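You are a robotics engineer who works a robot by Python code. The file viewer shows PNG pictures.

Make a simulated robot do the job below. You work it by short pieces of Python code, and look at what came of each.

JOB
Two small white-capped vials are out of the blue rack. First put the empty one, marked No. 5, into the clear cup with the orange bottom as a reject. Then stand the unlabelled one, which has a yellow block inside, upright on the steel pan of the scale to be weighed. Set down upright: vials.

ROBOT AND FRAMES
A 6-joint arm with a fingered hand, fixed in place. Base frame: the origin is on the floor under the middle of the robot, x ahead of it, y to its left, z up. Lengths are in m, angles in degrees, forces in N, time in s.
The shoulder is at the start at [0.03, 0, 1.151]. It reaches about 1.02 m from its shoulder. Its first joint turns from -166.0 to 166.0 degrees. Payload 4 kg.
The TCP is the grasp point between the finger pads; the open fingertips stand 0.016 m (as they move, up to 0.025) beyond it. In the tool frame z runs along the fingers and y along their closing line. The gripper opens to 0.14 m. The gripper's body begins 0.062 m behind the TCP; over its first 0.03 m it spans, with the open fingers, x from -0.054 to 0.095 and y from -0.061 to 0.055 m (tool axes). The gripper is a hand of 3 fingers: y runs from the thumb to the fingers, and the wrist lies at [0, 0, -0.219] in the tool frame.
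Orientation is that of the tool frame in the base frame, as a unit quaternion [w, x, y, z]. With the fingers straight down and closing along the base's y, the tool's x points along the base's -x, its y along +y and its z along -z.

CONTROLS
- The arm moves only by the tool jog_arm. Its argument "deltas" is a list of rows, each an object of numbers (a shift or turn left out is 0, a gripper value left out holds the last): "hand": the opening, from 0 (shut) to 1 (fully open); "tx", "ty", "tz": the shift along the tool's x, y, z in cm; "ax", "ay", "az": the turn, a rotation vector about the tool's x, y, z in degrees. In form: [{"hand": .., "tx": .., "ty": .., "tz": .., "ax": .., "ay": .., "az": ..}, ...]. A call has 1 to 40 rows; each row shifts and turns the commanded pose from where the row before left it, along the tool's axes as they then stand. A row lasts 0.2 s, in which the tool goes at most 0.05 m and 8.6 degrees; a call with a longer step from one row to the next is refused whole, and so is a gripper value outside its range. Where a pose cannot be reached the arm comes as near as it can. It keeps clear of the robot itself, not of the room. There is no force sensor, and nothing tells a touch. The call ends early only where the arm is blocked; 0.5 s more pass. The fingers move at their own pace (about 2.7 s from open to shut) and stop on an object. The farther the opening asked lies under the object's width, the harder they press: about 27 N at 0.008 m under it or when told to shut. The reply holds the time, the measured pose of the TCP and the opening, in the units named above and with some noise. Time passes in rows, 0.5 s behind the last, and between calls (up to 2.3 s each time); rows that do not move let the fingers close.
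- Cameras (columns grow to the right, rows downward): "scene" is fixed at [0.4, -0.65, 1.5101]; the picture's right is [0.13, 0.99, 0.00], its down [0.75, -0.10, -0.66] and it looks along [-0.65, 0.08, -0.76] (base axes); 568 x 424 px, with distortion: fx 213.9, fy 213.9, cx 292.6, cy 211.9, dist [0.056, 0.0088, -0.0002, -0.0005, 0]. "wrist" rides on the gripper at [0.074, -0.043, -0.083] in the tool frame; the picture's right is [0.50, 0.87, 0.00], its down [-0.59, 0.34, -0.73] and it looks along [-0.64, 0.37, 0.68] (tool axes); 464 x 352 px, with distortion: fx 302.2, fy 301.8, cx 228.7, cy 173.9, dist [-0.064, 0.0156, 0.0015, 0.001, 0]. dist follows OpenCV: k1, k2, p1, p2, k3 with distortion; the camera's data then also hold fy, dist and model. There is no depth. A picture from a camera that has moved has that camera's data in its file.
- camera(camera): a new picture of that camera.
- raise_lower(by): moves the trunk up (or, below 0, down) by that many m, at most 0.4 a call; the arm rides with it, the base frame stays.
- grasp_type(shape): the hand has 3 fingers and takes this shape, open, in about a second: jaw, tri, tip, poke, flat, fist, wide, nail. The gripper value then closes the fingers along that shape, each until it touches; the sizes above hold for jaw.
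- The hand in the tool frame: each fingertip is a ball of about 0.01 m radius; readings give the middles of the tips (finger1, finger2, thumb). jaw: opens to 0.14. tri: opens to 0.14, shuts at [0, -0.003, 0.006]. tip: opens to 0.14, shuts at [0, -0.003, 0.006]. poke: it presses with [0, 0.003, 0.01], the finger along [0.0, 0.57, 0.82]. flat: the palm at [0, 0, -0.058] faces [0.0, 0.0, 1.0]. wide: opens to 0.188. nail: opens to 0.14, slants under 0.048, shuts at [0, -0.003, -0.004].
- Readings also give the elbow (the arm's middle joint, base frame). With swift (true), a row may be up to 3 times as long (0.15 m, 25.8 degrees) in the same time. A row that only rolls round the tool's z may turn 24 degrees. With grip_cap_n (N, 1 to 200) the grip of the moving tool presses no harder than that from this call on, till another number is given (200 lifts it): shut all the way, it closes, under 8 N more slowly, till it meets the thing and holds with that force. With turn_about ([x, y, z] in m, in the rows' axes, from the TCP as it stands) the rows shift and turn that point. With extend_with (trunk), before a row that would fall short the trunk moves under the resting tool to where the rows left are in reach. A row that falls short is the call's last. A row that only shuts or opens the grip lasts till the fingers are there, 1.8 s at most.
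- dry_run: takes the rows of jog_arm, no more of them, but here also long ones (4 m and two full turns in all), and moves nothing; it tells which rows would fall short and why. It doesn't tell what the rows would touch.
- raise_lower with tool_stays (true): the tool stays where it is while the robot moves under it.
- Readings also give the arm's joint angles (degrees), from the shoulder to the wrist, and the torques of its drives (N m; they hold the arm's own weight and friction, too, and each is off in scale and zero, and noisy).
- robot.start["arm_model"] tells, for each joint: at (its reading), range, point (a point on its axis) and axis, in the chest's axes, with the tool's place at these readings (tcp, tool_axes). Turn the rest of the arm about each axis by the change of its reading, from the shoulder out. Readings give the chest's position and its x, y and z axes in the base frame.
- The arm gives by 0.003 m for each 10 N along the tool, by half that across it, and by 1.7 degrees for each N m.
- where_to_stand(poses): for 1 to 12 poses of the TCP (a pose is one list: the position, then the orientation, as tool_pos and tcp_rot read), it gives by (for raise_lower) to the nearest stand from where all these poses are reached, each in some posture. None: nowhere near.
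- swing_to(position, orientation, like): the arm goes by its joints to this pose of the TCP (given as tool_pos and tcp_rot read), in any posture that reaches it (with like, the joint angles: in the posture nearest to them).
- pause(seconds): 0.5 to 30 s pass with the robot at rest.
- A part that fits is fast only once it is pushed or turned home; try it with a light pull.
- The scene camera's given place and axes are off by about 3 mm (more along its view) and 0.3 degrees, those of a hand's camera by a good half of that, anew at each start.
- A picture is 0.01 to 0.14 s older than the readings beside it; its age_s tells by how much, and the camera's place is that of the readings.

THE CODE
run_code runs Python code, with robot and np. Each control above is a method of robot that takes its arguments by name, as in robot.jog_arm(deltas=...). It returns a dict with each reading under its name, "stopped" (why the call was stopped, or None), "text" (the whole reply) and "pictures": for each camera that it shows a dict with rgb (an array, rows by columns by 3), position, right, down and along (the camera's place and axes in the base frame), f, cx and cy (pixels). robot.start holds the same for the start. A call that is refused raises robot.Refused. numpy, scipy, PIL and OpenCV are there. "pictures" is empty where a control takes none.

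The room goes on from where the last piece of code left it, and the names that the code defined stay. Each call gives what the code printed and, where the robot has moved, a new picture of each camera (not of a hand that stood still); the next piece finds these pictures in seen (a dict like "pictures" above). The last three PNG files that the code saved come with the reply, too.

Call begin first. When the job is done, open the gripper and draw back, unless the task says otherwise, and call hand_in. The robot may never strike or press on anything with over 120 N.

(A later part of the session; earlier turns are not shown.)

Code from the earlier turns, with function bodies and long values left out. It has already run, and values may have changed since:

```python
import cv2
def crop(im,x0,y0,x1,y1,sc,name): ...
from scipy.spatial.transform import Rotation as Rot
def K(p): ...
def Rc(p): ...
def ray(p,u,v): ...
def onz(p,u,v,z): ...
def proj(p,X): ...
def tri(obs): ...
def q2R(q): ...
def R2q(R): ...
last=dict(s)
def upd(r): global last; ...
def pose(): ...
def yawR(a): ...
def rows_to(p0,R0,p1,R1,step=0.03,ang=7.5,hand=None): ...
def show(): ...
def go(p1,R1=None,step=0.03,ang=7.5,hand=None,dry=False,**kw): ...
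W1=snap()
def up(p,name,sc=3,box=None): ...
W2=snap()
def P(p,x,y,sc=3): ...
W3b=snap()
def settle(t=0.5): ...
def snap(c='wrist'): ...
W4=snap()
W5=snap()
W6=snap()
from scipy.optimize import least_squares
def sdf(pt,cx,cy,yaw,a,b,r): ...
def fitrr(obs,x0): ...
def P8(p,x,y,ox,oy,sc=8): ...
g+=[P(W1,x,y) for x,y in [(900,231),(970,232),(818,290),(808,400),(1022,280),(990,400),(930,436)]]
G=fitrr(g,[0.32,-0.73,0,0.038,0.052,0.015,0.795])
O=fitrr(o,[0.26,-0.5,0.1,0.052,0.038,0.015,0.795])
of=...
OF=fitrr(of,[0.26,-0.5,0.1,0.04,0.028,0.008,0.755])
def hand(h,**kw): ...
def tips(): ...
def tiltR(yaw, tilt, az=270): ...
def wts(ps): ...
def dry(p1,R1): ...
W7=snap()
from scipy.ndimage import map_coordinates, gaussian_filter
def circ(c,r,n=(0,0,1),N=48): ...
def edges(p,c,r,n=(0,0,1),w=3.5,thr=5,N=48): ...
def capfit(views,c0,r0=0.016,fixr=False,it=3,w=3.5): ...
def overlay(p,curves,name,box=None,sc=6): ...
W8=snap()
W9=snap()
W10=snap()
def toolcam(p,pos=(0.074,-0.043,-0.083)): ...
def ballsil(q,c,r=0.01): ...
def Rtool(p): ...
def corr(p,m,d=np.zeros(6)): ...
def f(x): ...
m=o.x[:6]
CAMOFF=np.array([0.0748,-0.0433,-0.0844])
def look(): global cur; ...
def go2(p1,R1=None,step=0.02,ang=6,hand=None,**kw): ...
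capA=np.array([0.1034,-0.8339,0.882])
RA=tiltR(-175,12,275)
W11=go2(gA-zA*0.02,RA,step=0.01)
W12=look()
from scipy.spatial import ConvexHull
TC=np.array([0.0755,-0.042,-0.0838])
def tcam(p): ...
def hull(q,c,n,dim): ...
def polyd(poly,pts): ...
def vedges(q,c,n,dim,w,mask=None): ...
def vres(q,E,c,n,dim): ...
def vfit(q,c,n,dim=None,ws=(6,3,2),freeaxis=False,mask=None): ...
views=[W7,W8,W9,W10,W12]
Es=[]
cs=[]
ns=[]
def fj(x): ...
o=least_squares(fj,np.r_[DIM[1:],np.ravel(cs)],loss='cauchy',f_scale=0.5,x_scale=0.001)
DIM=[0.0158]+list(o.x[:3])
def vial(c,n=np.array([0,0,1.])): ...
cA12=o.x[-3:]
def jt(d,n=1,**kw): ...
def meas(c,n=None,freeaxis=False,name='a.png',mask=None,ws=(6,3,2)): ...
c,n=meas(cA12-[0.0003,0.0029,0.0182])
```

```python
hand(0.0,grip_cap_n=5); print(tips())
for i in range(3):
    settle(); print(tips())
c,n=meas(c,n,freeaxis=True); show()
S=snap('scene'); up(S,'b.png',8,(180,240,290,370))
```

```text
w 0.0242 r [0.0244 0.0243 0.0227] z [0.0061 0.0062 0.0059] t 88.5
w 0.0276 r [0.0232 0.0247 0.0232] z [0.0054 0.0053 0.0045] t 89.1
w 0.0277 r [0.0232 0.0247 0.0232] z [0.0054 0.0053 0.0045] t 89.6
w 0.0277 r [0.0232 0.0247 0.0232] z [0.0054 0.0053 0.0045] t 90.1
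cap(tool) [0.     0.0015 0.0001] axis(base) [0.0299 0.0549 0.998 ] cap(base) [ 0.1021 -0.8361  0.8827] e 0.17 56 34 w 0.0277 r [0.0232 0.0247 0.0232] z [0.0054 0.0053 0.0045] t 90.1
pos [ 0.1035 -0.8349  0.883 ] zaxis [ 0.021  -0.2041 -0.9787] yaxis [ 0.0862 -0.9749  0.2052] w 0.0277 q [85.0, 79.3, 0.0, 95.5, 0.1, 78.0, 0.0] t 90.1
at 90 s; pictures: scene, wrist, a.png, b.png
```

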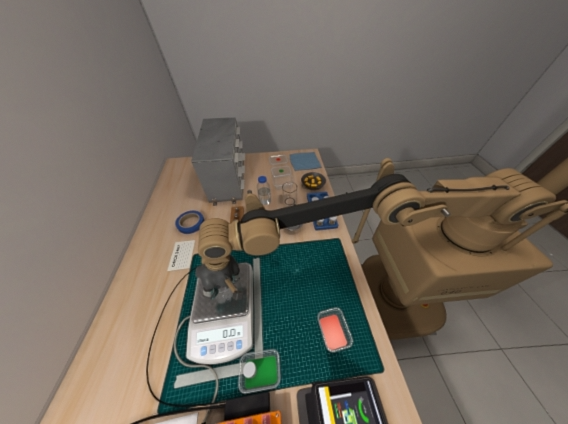

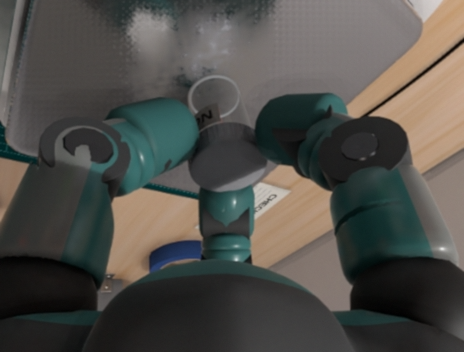

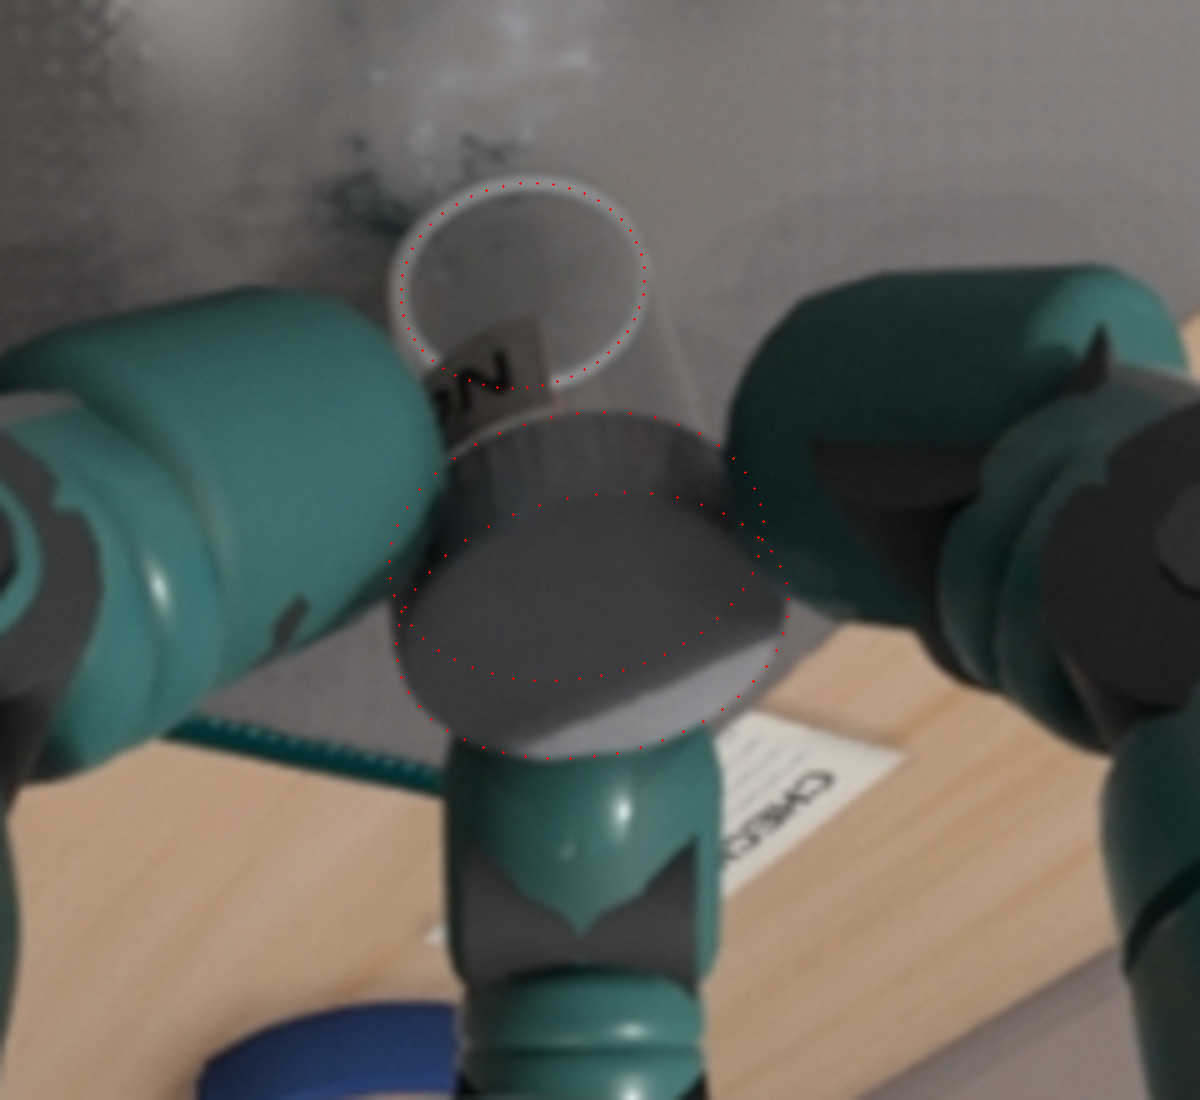

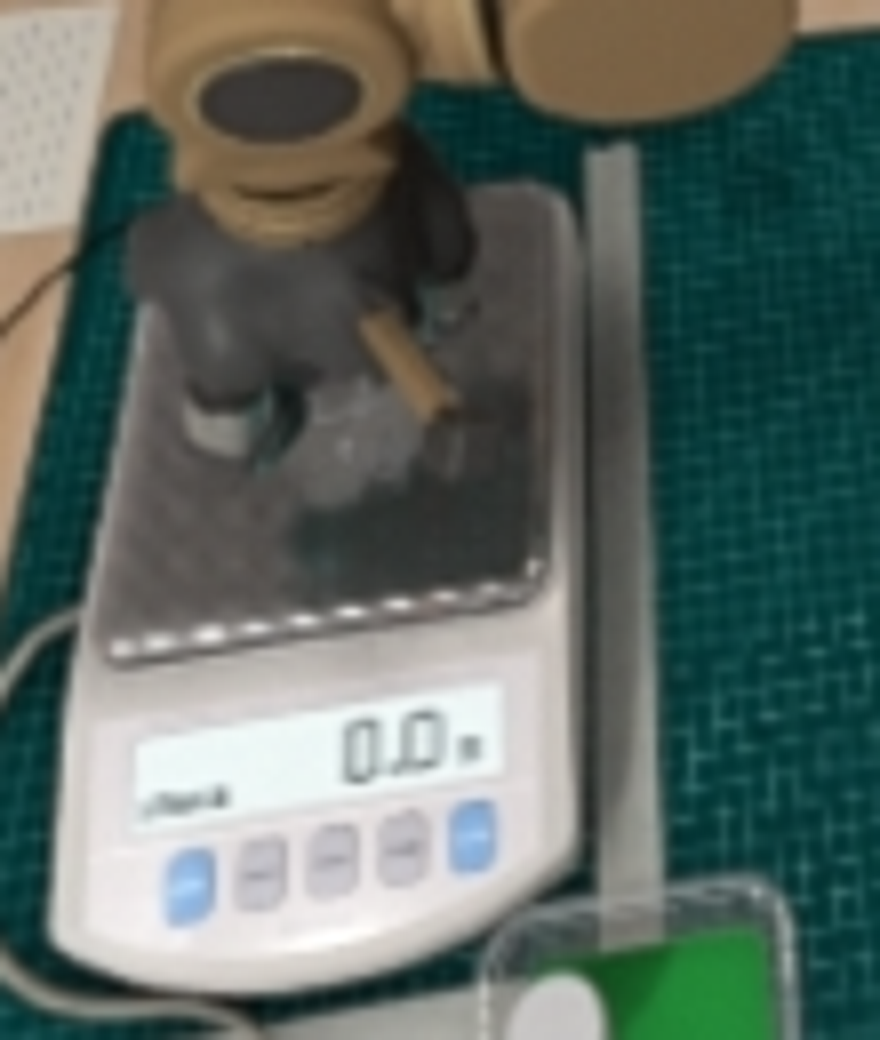

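```python
look(); p0=cur[0].copy()
go2(p0+[0,0.002,0.015],RA,step=0.004)
c,n=meas(c,n,freeaxis=True,ws=(4,2))
go2([0.13,-0.72,0.92],RA,step=0.012)
c,n=meas(c,n,freeaxis=True,ws=(4,2)); print(n)
```

```text
at [ 0.1004 -0.8325  0.8991] err mm [-1.5  0.1  1.7] rot err [ 0.1  -0.1   0.07] q [85.2, 77.2, 0.0, 94.9, 0.1, 78.0, -0.2] w 0.0277 r [0.0232 0.0247 0.0232] z [0.0054 0.0053 0.0045] t 91.2
cap(tool) [ 0.0001  0.0012 -0.0001] axis(base) [0.0267 0.0606 0.9978] cap(base) [ 0.1006 -0.8337  0.8995] e 0.10 57 34 w 0.0277 r [0.0232 0.0247 0.0232] z [0.0054 0.0053 0.0045] t 91.2
at [ 0.1318 -0.7187  0.9174] err mm [ 1.8  1.3 -2.6] rot err [ 0.06 -0.11  0.05] q [81.6, 51.1, 0.0, 118.0, -0.6, 78.0, 3.5] w 0.0277 r [0.0232 0.0247 0.0232] z [0.0054 0.0053 0.0045] t 93.7
cap(tool) [ 0.0001  0.0015 -0.0001] axis(base) [0.0278 0.0591 0.9979] cap(base) [ 0.1321 -0.7201  0.9178] e 0.16 60 34 w 0.0277 r [0.0232 0.0247 0.0232] z [0.0054 0.0053 0.0045] t 93.7
[ 0.0349  0.1514 -0.9879]
at 94 s; pictures: scene, wrist, a.png
```

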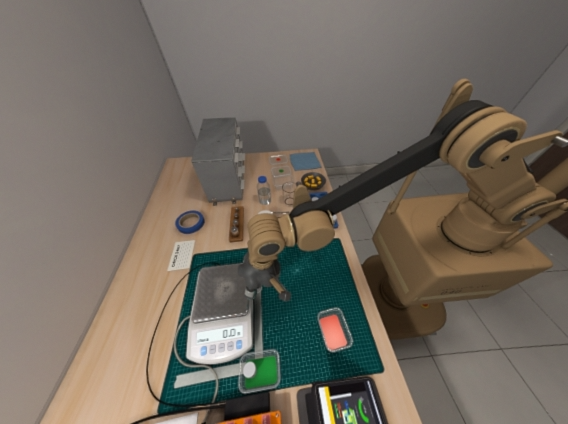

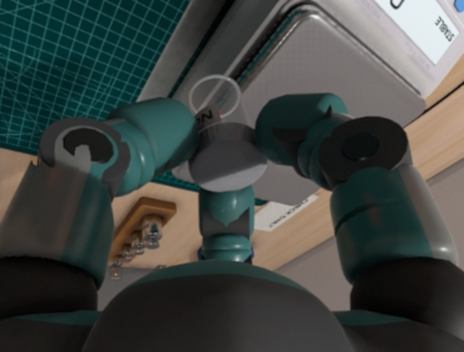

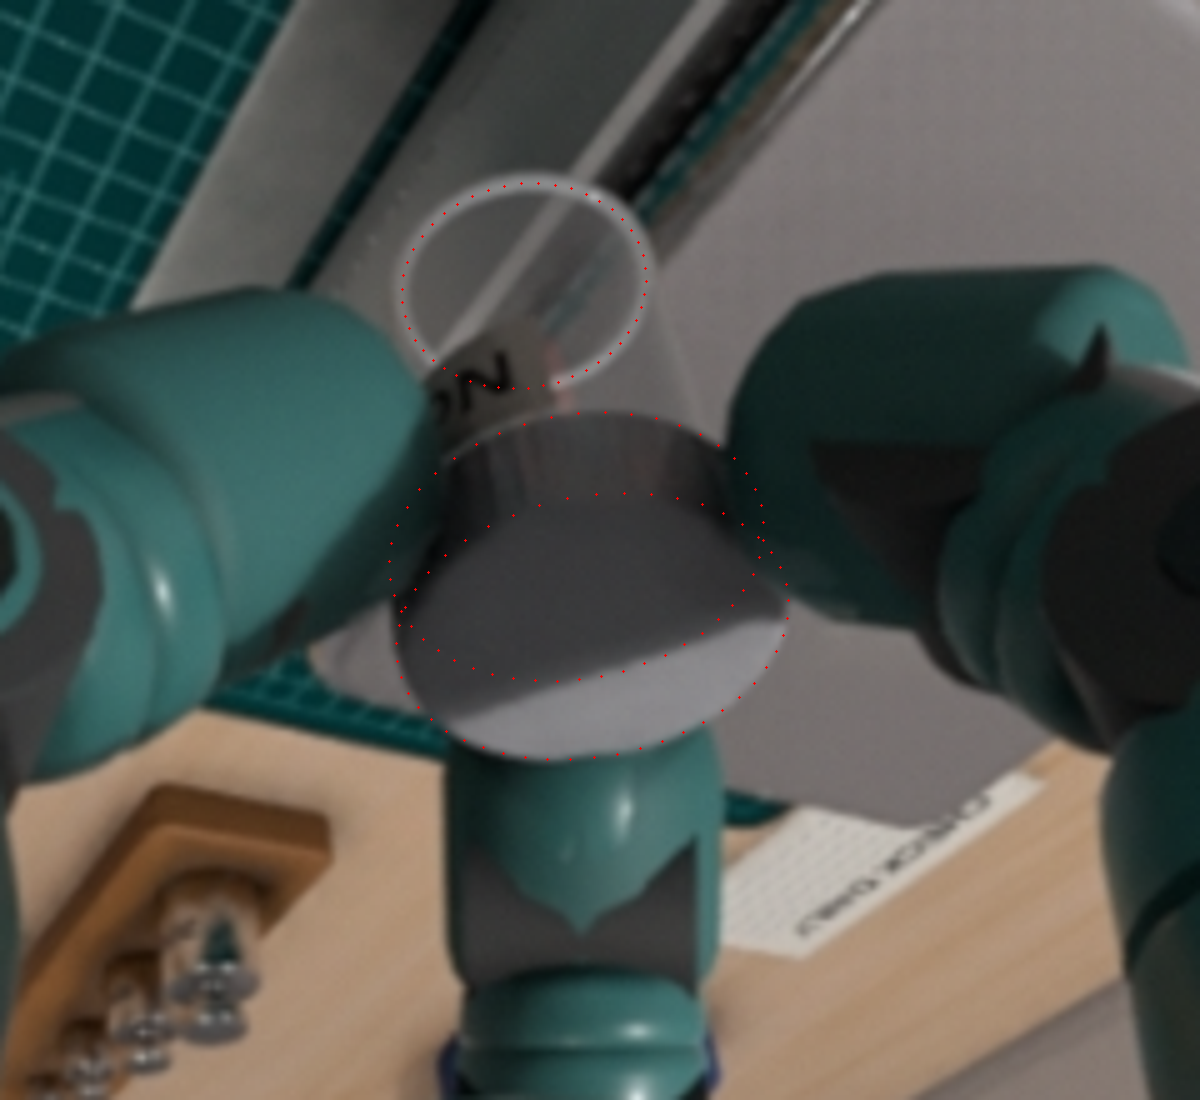

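```python
cc={id(p):corr(p,m) for p in (W1,W2,W3b,W4,W5,W6)}
def cobs(L): return [(cc[id(p)],u,v) for p,u,v in L]
oo=[P(W5,x,y) for x,y in [(620,77),(720,65),(507,150),(532,260),(555,350),(806,130),(810,250),(812,340),(640,402),(740,394),(530,103),(785,80),(585,390),(795,373)]]
oo+=[P(W6,x,y) for x,y in [(600,161),(780,139),(503,220),(530,320),(873,200),(869,310),(620,389),(780,376),(520,183),(855,152),(560,374),(848,358)]]
G=fitrr(cobs(g),G);O=fitrr(cobs(oo),O);OF=fitrr(cobs(of),OF)
nA=n.copy(); cA=c.copy()
def upright(n,ydir):
    # tool orientation with vial axis n vertical and tool y toward azimuth ydir
    a=np.radians(ydir); R,_=Rot.align_vectors([[0,0,1],[np.cos(a),np.sin(a),0]],[n,np.array([0,1,0])-n*n[1]],weights=[1000,1]); return R
RO=upright(nA,6.5); print(RO.apply(nA),RO.apply([0,0,1]),RO.apply([0,1,0]))
tO=np.array([O[0]+0.003,O[1],0.8045])
print(dry(tO+[0,0,0.08],RO)); print(dry(tO,RO))
go2([0.21,-0.58,0.92],upright(nA,-35),step=0.02)
W13=go2(tO+[0,0,0.065],RO,step=0.015)
c,n=meas(cA,nA,freeaxis=True,ws=(4,2))
def rr(x,N=160,inset=0):
    cx,cy,yaw,a,b,r,z=x;a-=inset;b-=inset;r-=inset;pts=[]
    for k,(sx,sy) in enumerate([(1,1),(-1,1),(-1,-1),(1,-1)]):
        for t in np.linspace(0,np.pi/2,8): pts.append([sx*(a-r)+r*np.cos(t+k*np.pi/2),sy*(b-r)+r*np.sin(t+k*np.pi/2)])
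    pts=np.array(pts);out=[]
    for p,q in zip(pts,np.roll(pts,-1,0)):
        for t in np.arange(0,1,0.003/max(np.linalg.norm(q-p),1e-6)): out.append(p+(q-p)*t)
    out=np.array(out);c_,s_=np.cos(yaw),np.sin(yaw)
    return np.c_[cx+c_*out[:,0]-s_*out[:,1],cy+s_*out[:,0]+c_*out[:,1],np.full(len(out),z)]
overlay(W13,[rr(O),rr(OF)],'b.png',(60,0,400,240),4)
```

```text
fit [ 0.3147 -0.7255  0.0079  0.041   0.054   0.0222  0.7951] deg 0.45511181478490537 rms 0.0014351301935373146
fit [ 0.2473 -0.5044  0.1126  0.0535  0.0407  0.0207  0.7951] deg 6.453942591310516 rms 0.00041338082792529357
fit [ 0.2472 -0.5047  0.1234  0.0433  0.03    0.0093  0.7578] deg 7.071059765034661 rms 0.00041988237380052927
[ 0. -0.  1.] [ 0.1463  0.0522 -0.9879] [0.9821 0.1119 0.1514]
every row is in reach
every row is in reach
at [ 0.2136 -0.5811  0.9191] err mm [ 3.6 -1.1 -0.9] rot err [-0.36  0.5   0.12] q [74.8, 38.4, 0.0, 128.9, 6.7, 84.3, -40.5] w 0.0269 r [0.0246 0.0241 0.0232] z [0.0058 0.0062 0.0045] t 95.9
at [ 0.2492 -0.5049  0.871 ] err mm [-1.1 -0.5  1.5] rot err [ 0.34 -0.12 -0.16] q [70.3, 39.5, 0.0, 139.4, 9.2, 90.2, -76.8] w 0.0271 r [0.0236 0.0241 0.0232] z [0.0057 0.0062 0.0045] t 98.1
cap(tool) [ 0.0003  0.0012 -0.0002] axis(base) [-0.0049 -0.0096  0.9999] cap(base) [ 0.2503 -0.5044  0.8714] e 0.21 56 34 w 0.0271 r [0.0236 0.0241 0.0232] z [0.0057 0.0062 0.0045] t 98.1
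at 98 s; pictures: scene, wrist, a.png, b.png
```

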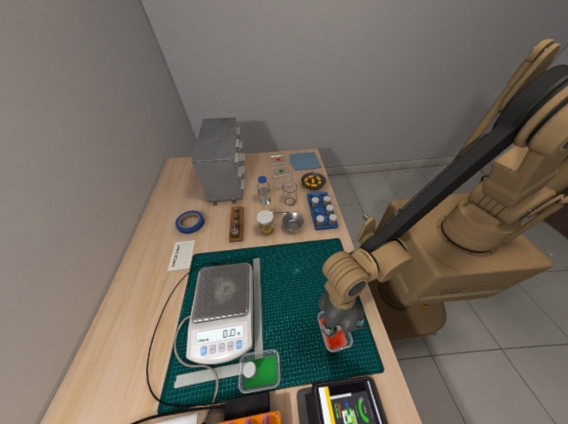

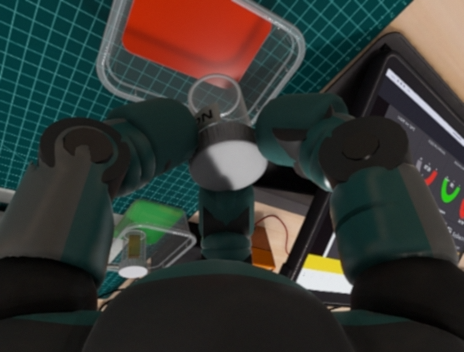

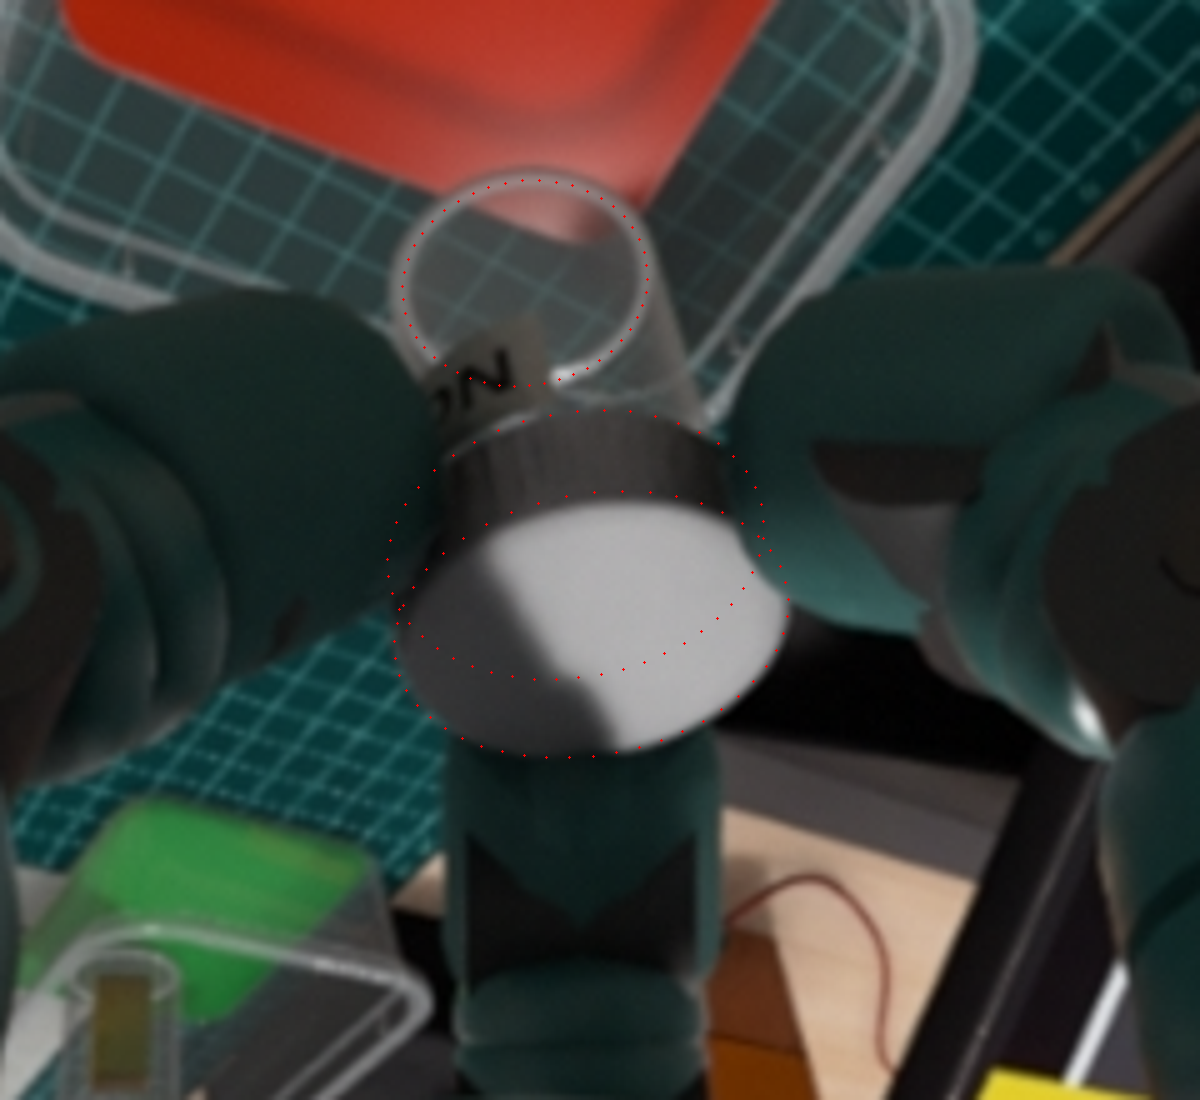

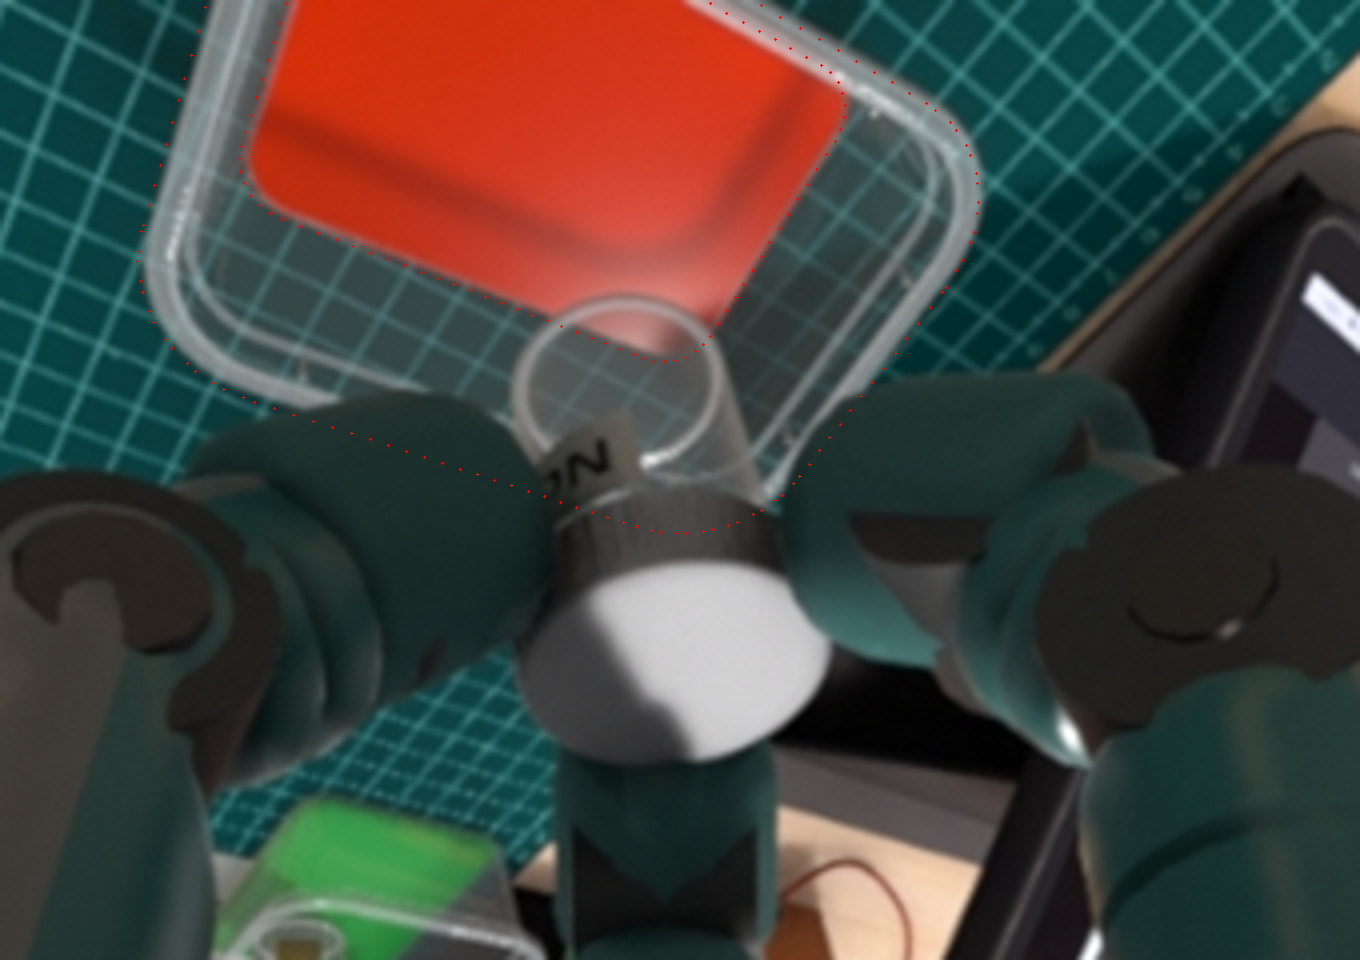

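```python
W14=go2(tO+[0,0,0.02],RO,step=0.008)
W14=go2(tO+[0,0,0.006],RO,step=0.003)
c,n=meas(cA,nA,freeaxis=True,ws=(4,2)); show()
overlay(W14,[rr(O),rr(OF)],'b.png',(0,0,464,280),3)
```

```text
at [ 0.2491 -0.5044  0.8244] err mm [-1.2 -0.  -0.1] rot err [-0.2 -0.  -0.1] q [69.9, 45.3, 0.0, 145.9, 9.0, 89.7, -76.5] w 0.0271 r [0.024  0.0235 0.0232] z [0.0064 0.0049 0.0045] t 100.0
at [ 0.2508 -0.5038  0.8097] err mm [ 0.5  0.6 -0.8] rot err [-0.07 -0.09 -0.07] q [69.9, 47.1, 0.0, 147.3, 9.0, 89.7, -76.4] w 0.0274 r [0.024  0.0235 0.0232] z [0.0064 0.0049 0.0045] t 101.8
cap(tool) [0.0001 0.0016 0.0006] axis(base) [0.0039 0.0514 0.9987] cap(base) [ 0.2524 -0.5034  0.8094] e 0.09 53 30 w 0.0274 r [0.024  0.0235 0.0232] z [0.0064 0.0049 0.0045] t 101.8
pos [ 0.2516 -0.5049  0.8106] zaxis [ 0.1469  0.0479 -0.988 ] yaxis [0.9824 0.1096 0.1514] w 0.0274 q [69.9, 47.1, 0.0, 147.3, 9.0, 89.7, -76.4] t 101.8
at 102 s; pictures: scene, wrist, a.png, b.png
```

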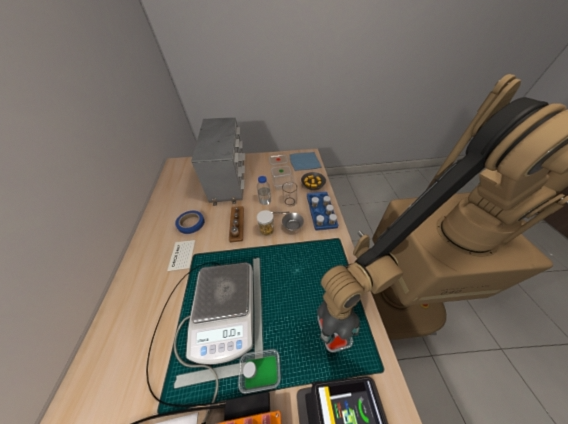

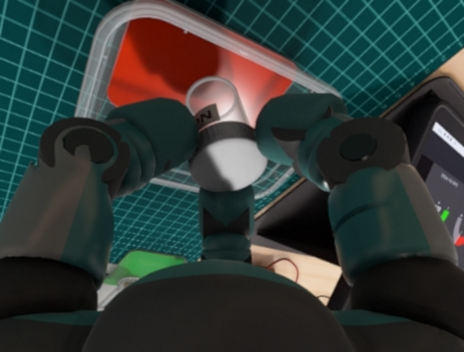

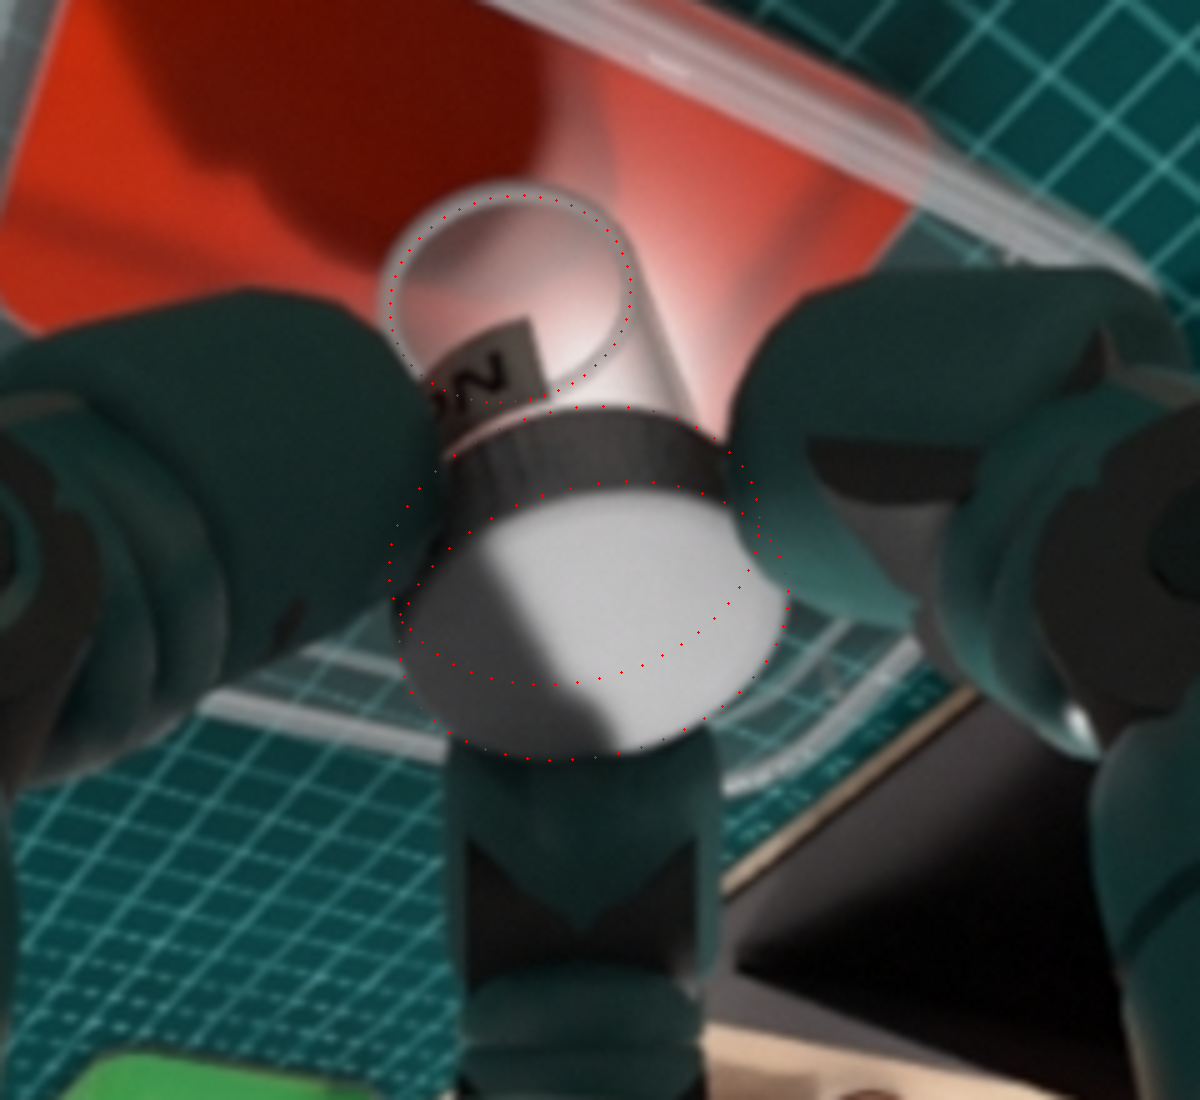

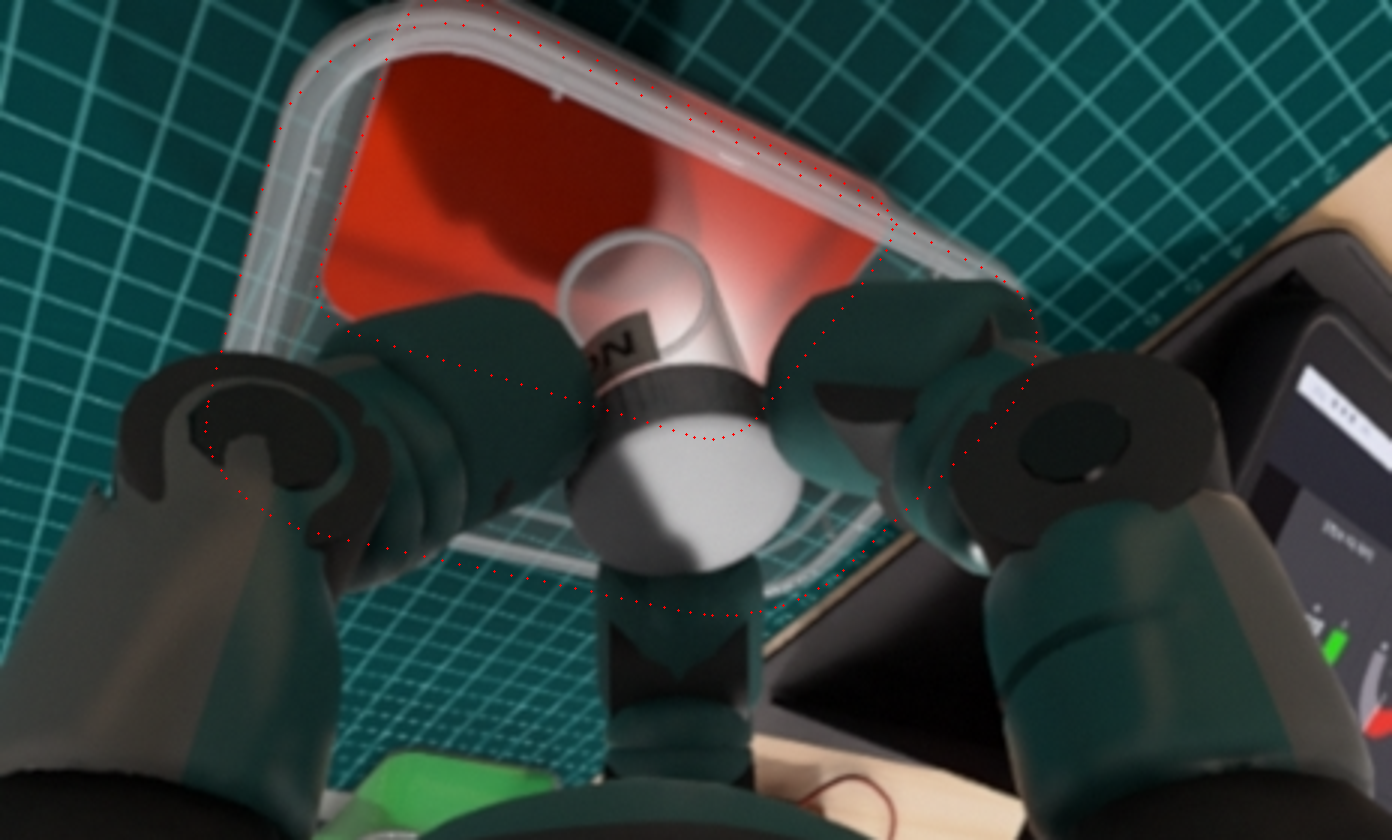

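```python
def shiftfit(W,rim,flo,RIM,FLO):
    def f(d):
        r=[sdf(onz(p,u,v,RIM[6]+d[2])-d,*RIM[:6]) for p,u,v in rim]+[sdf(onz(p,u,v,FLO[6]+d[2])-d,*FLO[:6]) for p,u,v in flo]
        return np.array(r)
    o=least_squares(f,np.zeros(3),x_scale=0.001); print('shift',o.x,'res mm',(o.fun*1000).round(1)); return o.x
d=shiftfit(W14,[P(W14,*x) for x in [(266,150),(228,330),(330,30),(520,563),(590,580),(790,592),(880,520),(1010,272)]],[P(W14,*x) for x in [(385,70),(350,180),(324,265),(335,308),(875,245),(858,272)]],O,OF)
q=tcam(W14); Rt=cur[1]
ring=W14['position']+Rt.apply(c-n*DIM[3]-TC); print('ring',ring,'floor',OF[6]+d[2],'gap',ring[2]-OF[6]-d[2])
# same measure for the vial standing in the green cup (ring height over the coloured floor)
gf=[P8(W3b,x,y,200,0) for x,y in [(250,250),(250,600),(300,747),(630,750),(775,200),(715,620),(262,730),(690,728),(450,65),(650,68)]]+[P(W4,x,y) for x,y in [(700,179),(800,179),(602,240),(857,240),(848,305),(720,335),(800,335),(838,328)]]
GF=fitrr(cobs(gf),[0.314,-0.725,0,0.03,0.0433,0.009,0.758])
for W in (W3b,W4):
    Wc=corr(W,m); cb,_,e,E=vfit(Wc,[0.312,-0.7514,0.8045],[0,0,1.],ws=(3,2)); print(cb,e,cb[2]-DIM[3])
```

```text
shift [-0.0003  0.0008 -0.0022] res mm [ 0.5 -0.3  1.  -0.1  0.4  0.7 -0.1  0.  -0.6 -0.6 -0.7 -0.2 -1.1 -0.5]
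ring [ 0.2521 -0.5054  0.7636] floor 0.7555980902206589 gap 0.008003029766612414
fit [ 0.3146 -0.7252  0.0052  0.0302  0.0433  0.0081  0.7562] deg 0.30071203440712607 rms 0.0002838689697576569
[ 0.3121 -0.7527  0.8027] 0.15172189267773462 0.7558283311890202
[ 0.3114 -0.7511  0.8048] 0.09326462773384492 0.7579165299527972
at 102 s; pictures: none, as the robot has not moved
```

```python
look(); nA=n.copy(); cA=c.copy(); RO=upright(nA,6.5); print(RO.apply([0,0,1]))
W15=go2(cur[0]+[0,0,-0.005],RO,step=0.002,ang=1.5)
settle(); c,n=meas(cA,nA,freeaxis=True,ws=(4,2)); W15=look()
overlay(W15,[rr(O),rr(OF)],'b.png',(0,0,464,280),3)
```

```text
[ 0.1509  0.1029 -0.9832]
at [ 0.2505 -0.5043  0.8046] err mm [-0.3 -0.5 -0.2] rot err [-0.43 -0.05 -0.04] q [70.3, 48.8, 0.0, 146.8, 10.2, 92.2, -76.9] w 0.0274 r [0.0243 0.0235 0.0232] z [0.0046 0.0049 0.0045] t 103.1
cap(tool) [-0.      0.0017  0.0005] axis(base) [-0.0092 -0.0113  0.9999] cap(base) [ 0.2522 -0.5041  0.8045] e 0.12 54 34 w 0.0274 r [0.0243 0.0235 0.0232] z [0.0046 0.0049 0.0045] t 103.6
at 104 s; pictures: scene, wrist, a.png, b.png
```

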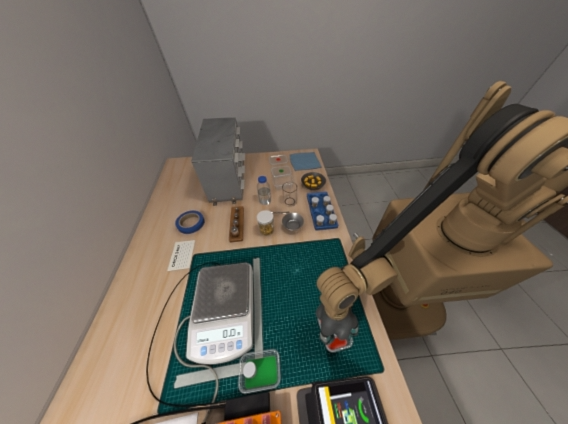

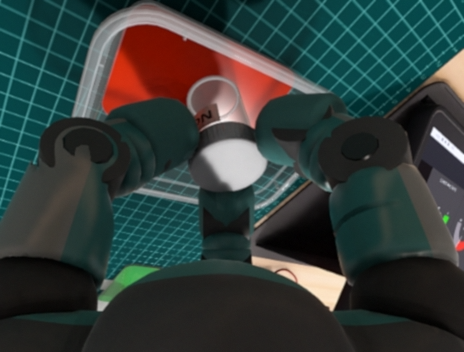

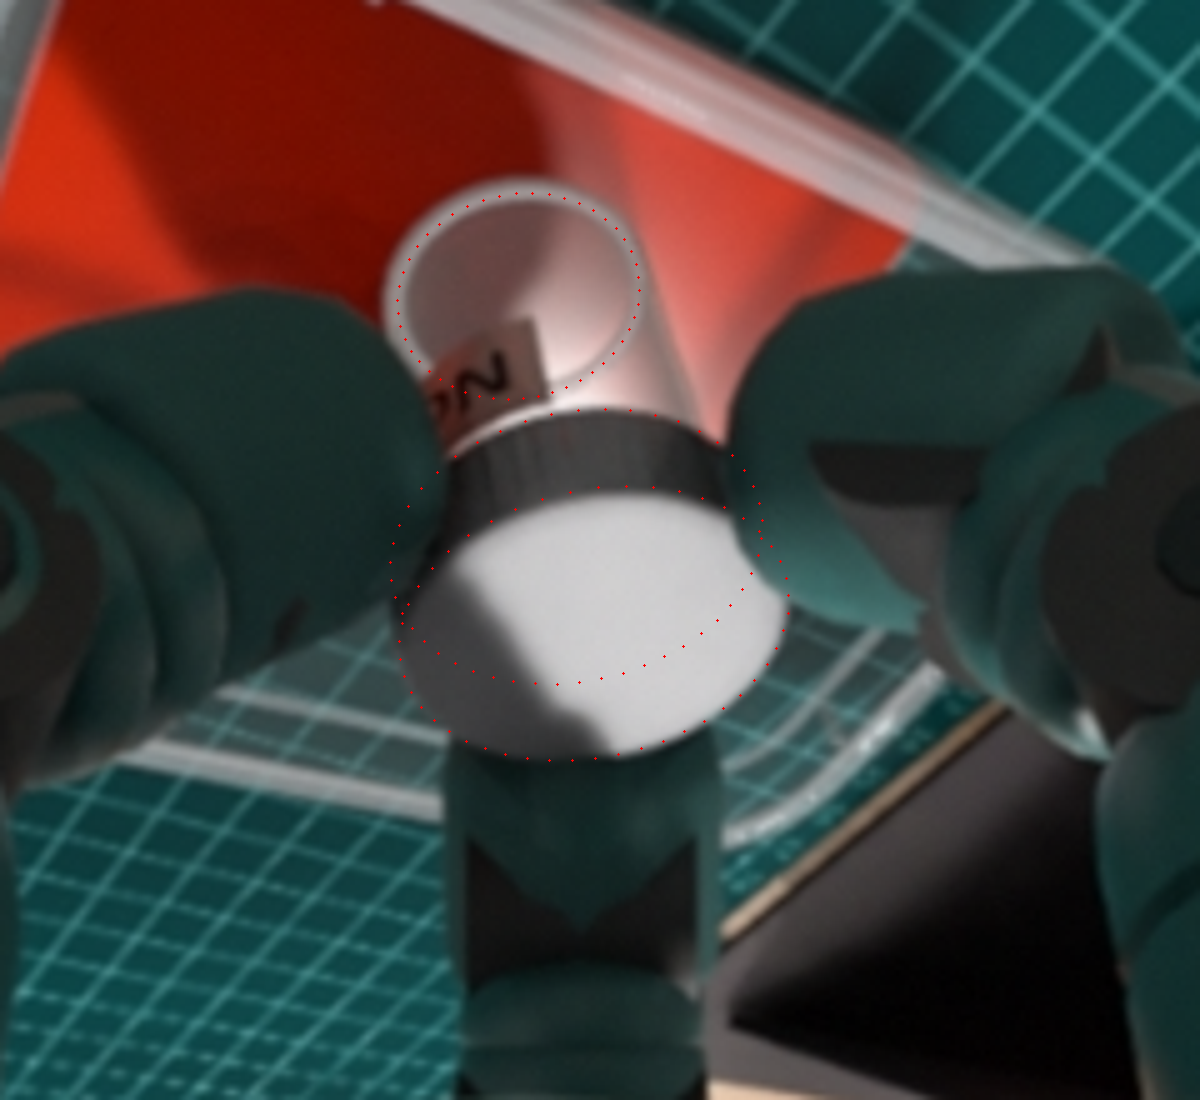

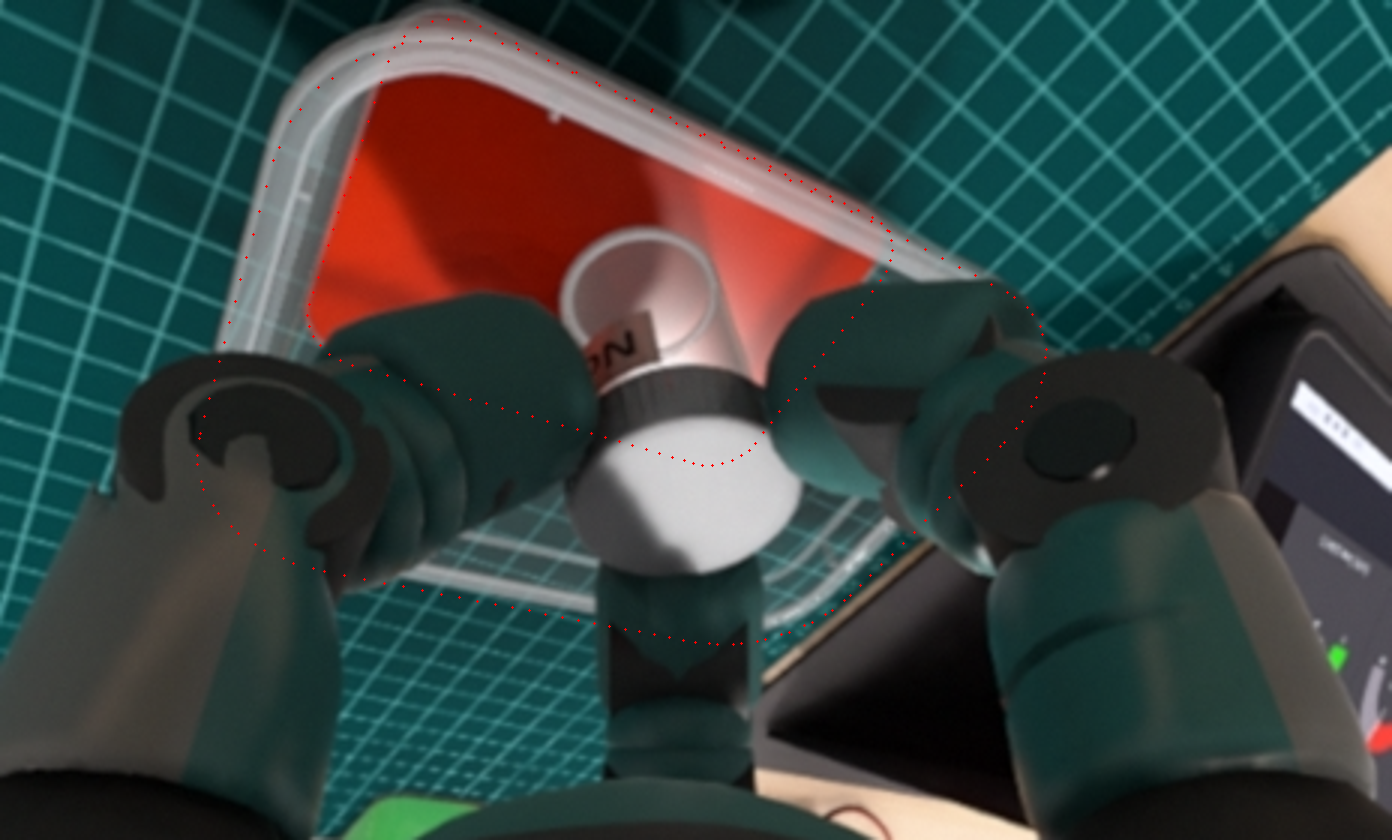

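```python
def jw(d,n=1,**kw):
    return jt(cur[1].inv().apply(d),n,**kw)
for i in range(2):
    jw([0,0,-0.001]); c,n=meas(c,n,freeaxis=True,ws=(3,2)); print(last['tool_pos'],last['joint torques'])
```

```text
cap(tool) [-0.0001  0.0018  0.0005] axis(base) [-0.0091 -0.0104  0.9999] cap(base) [ 0.252  -0.504   0.8035] e 0.12 53 33 w 0.0274 r [0.0243 0.0235 0.0232] z [0.0046 0.0049 0.0045] t 104.5
[0.2512, -0.5044, 0.8046] [1.03, -15.11, -0.84, -8.85, 0.19, -0.04, 0.06]
cap(tool) [-0.0001  0.0017  0.0005] axis(base) [-0.0114 -0.0113  0.9999] cap(base) [ 0.2517 -0.5041  0.8037] e 0.15 55 34 w 0.0274 r [0.0243 0.0235 0.0232] z [0.0046 0.0049 0.0045] t 105.4
[0.25, -0.5052, 0.8043] [1.1, -15.2, -0.69, -8.81, 0.16, 0.0, 0.05]
at 105 s; pictures: scene, wrist, a.png
```

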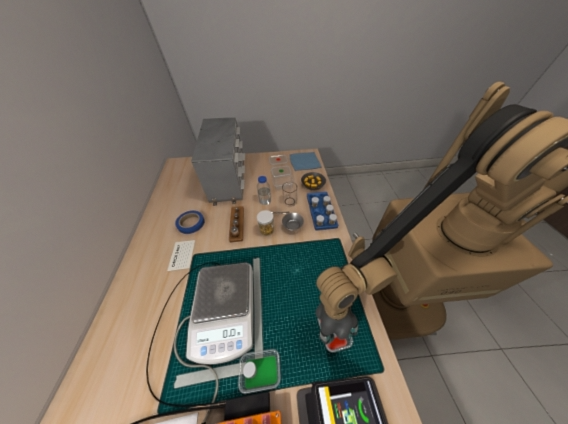

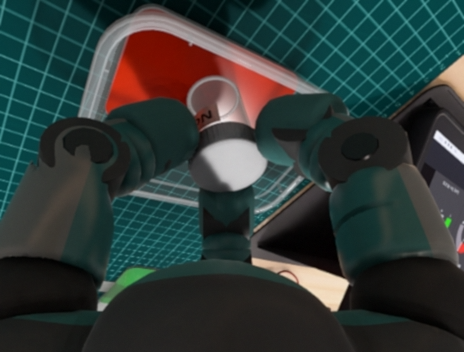

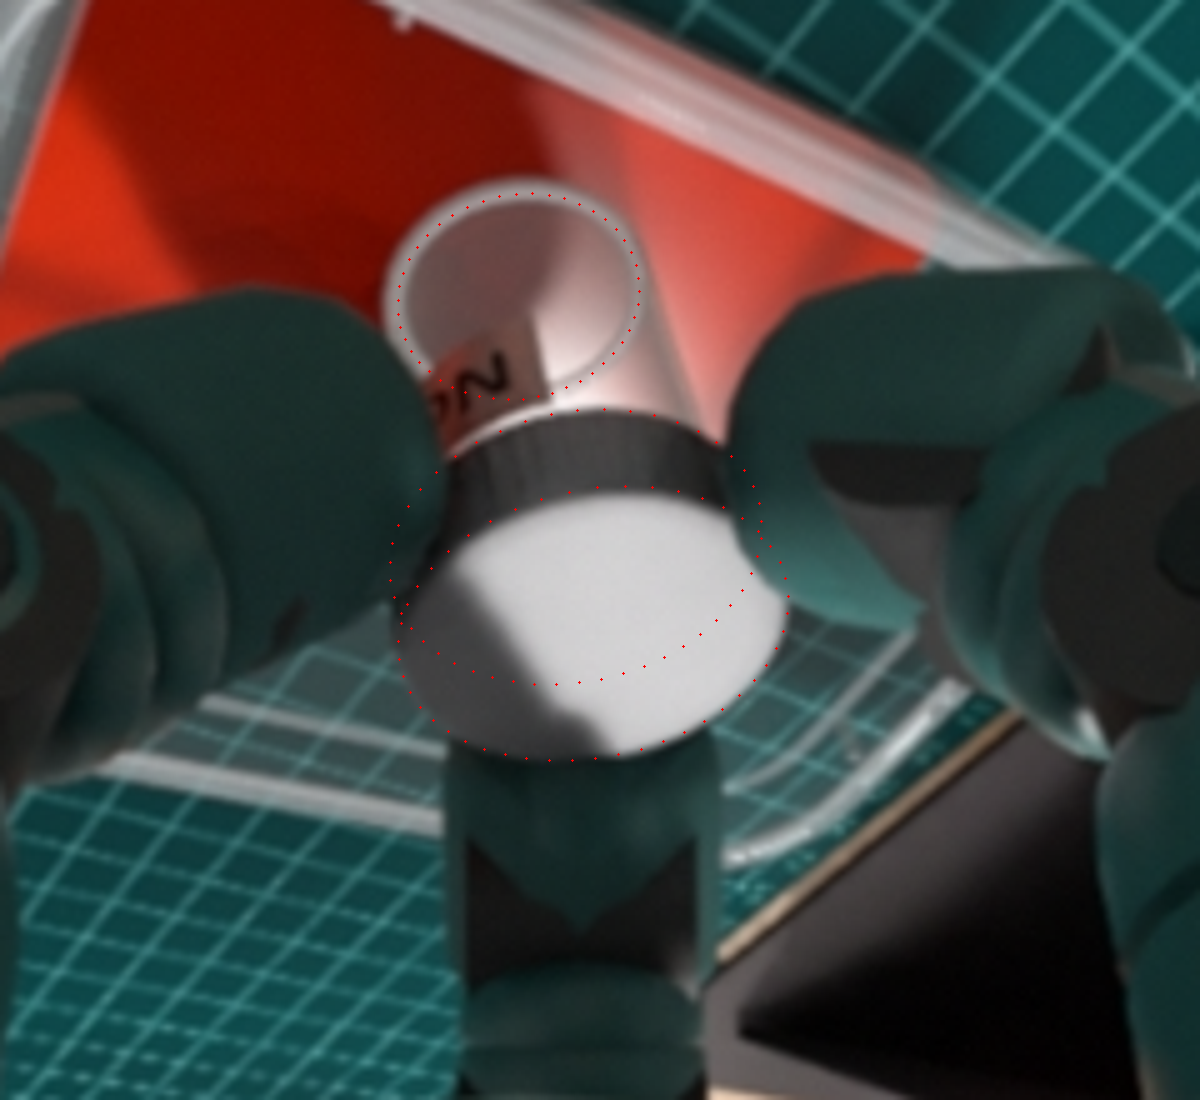

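```python
Wp=look()
jw([0,0,-0.0012]); c,n=meas(c,n,freeaxis=True,ws=(3,2)); print(last['tool_pos'],last['joint torques'])
Wn=look()
def flow(a,b,pts):
    ga=cv2.cvtColor(a['rgb'],cv2.COLOR_RGB2GRAY);gb=cv2.cvtColor(b['rgb'],cv2.COLOR_RGB2GRAY)
    p=np.array(pts,np.float32).reshape(-1,1,2); q_,st,_=cv2.calcOpticalFlowPyrLK(ga,gb,p,None,winSize=(21,21),maxLevel=2); return (q_-p)[:,0].round(2)
print(flow(Wp,Wn,[(330,40),(50,60),(170,225),(115,35),(215,82),(240,150)]))
```

```text
cap(tool) [ 0.      0.0019 -0.0005] axis(base) [-0.0026  0.0013  1.    ] cap(base) [ 0.252  -0.5015  0.8023] e 0.10 56 34 w 0.0278 r [0.0243 0.0235 0.0232] z [0.0046 0.0049 0.0045] t 106.3
[0.2504, -0.5031, 0.8035] [1.23, -14.52, -0.71, -7.85, -0.02, 0.04, 0.02]
[[-0.48  2.36]
 [-1.65  2.75]
 [-0.69  1.79]
 [-2.08  3.48]
 [-0.21  1.53]
 [ 1.66  1.54]]
at 106 s; pictures: scene, wrist, a.png
```

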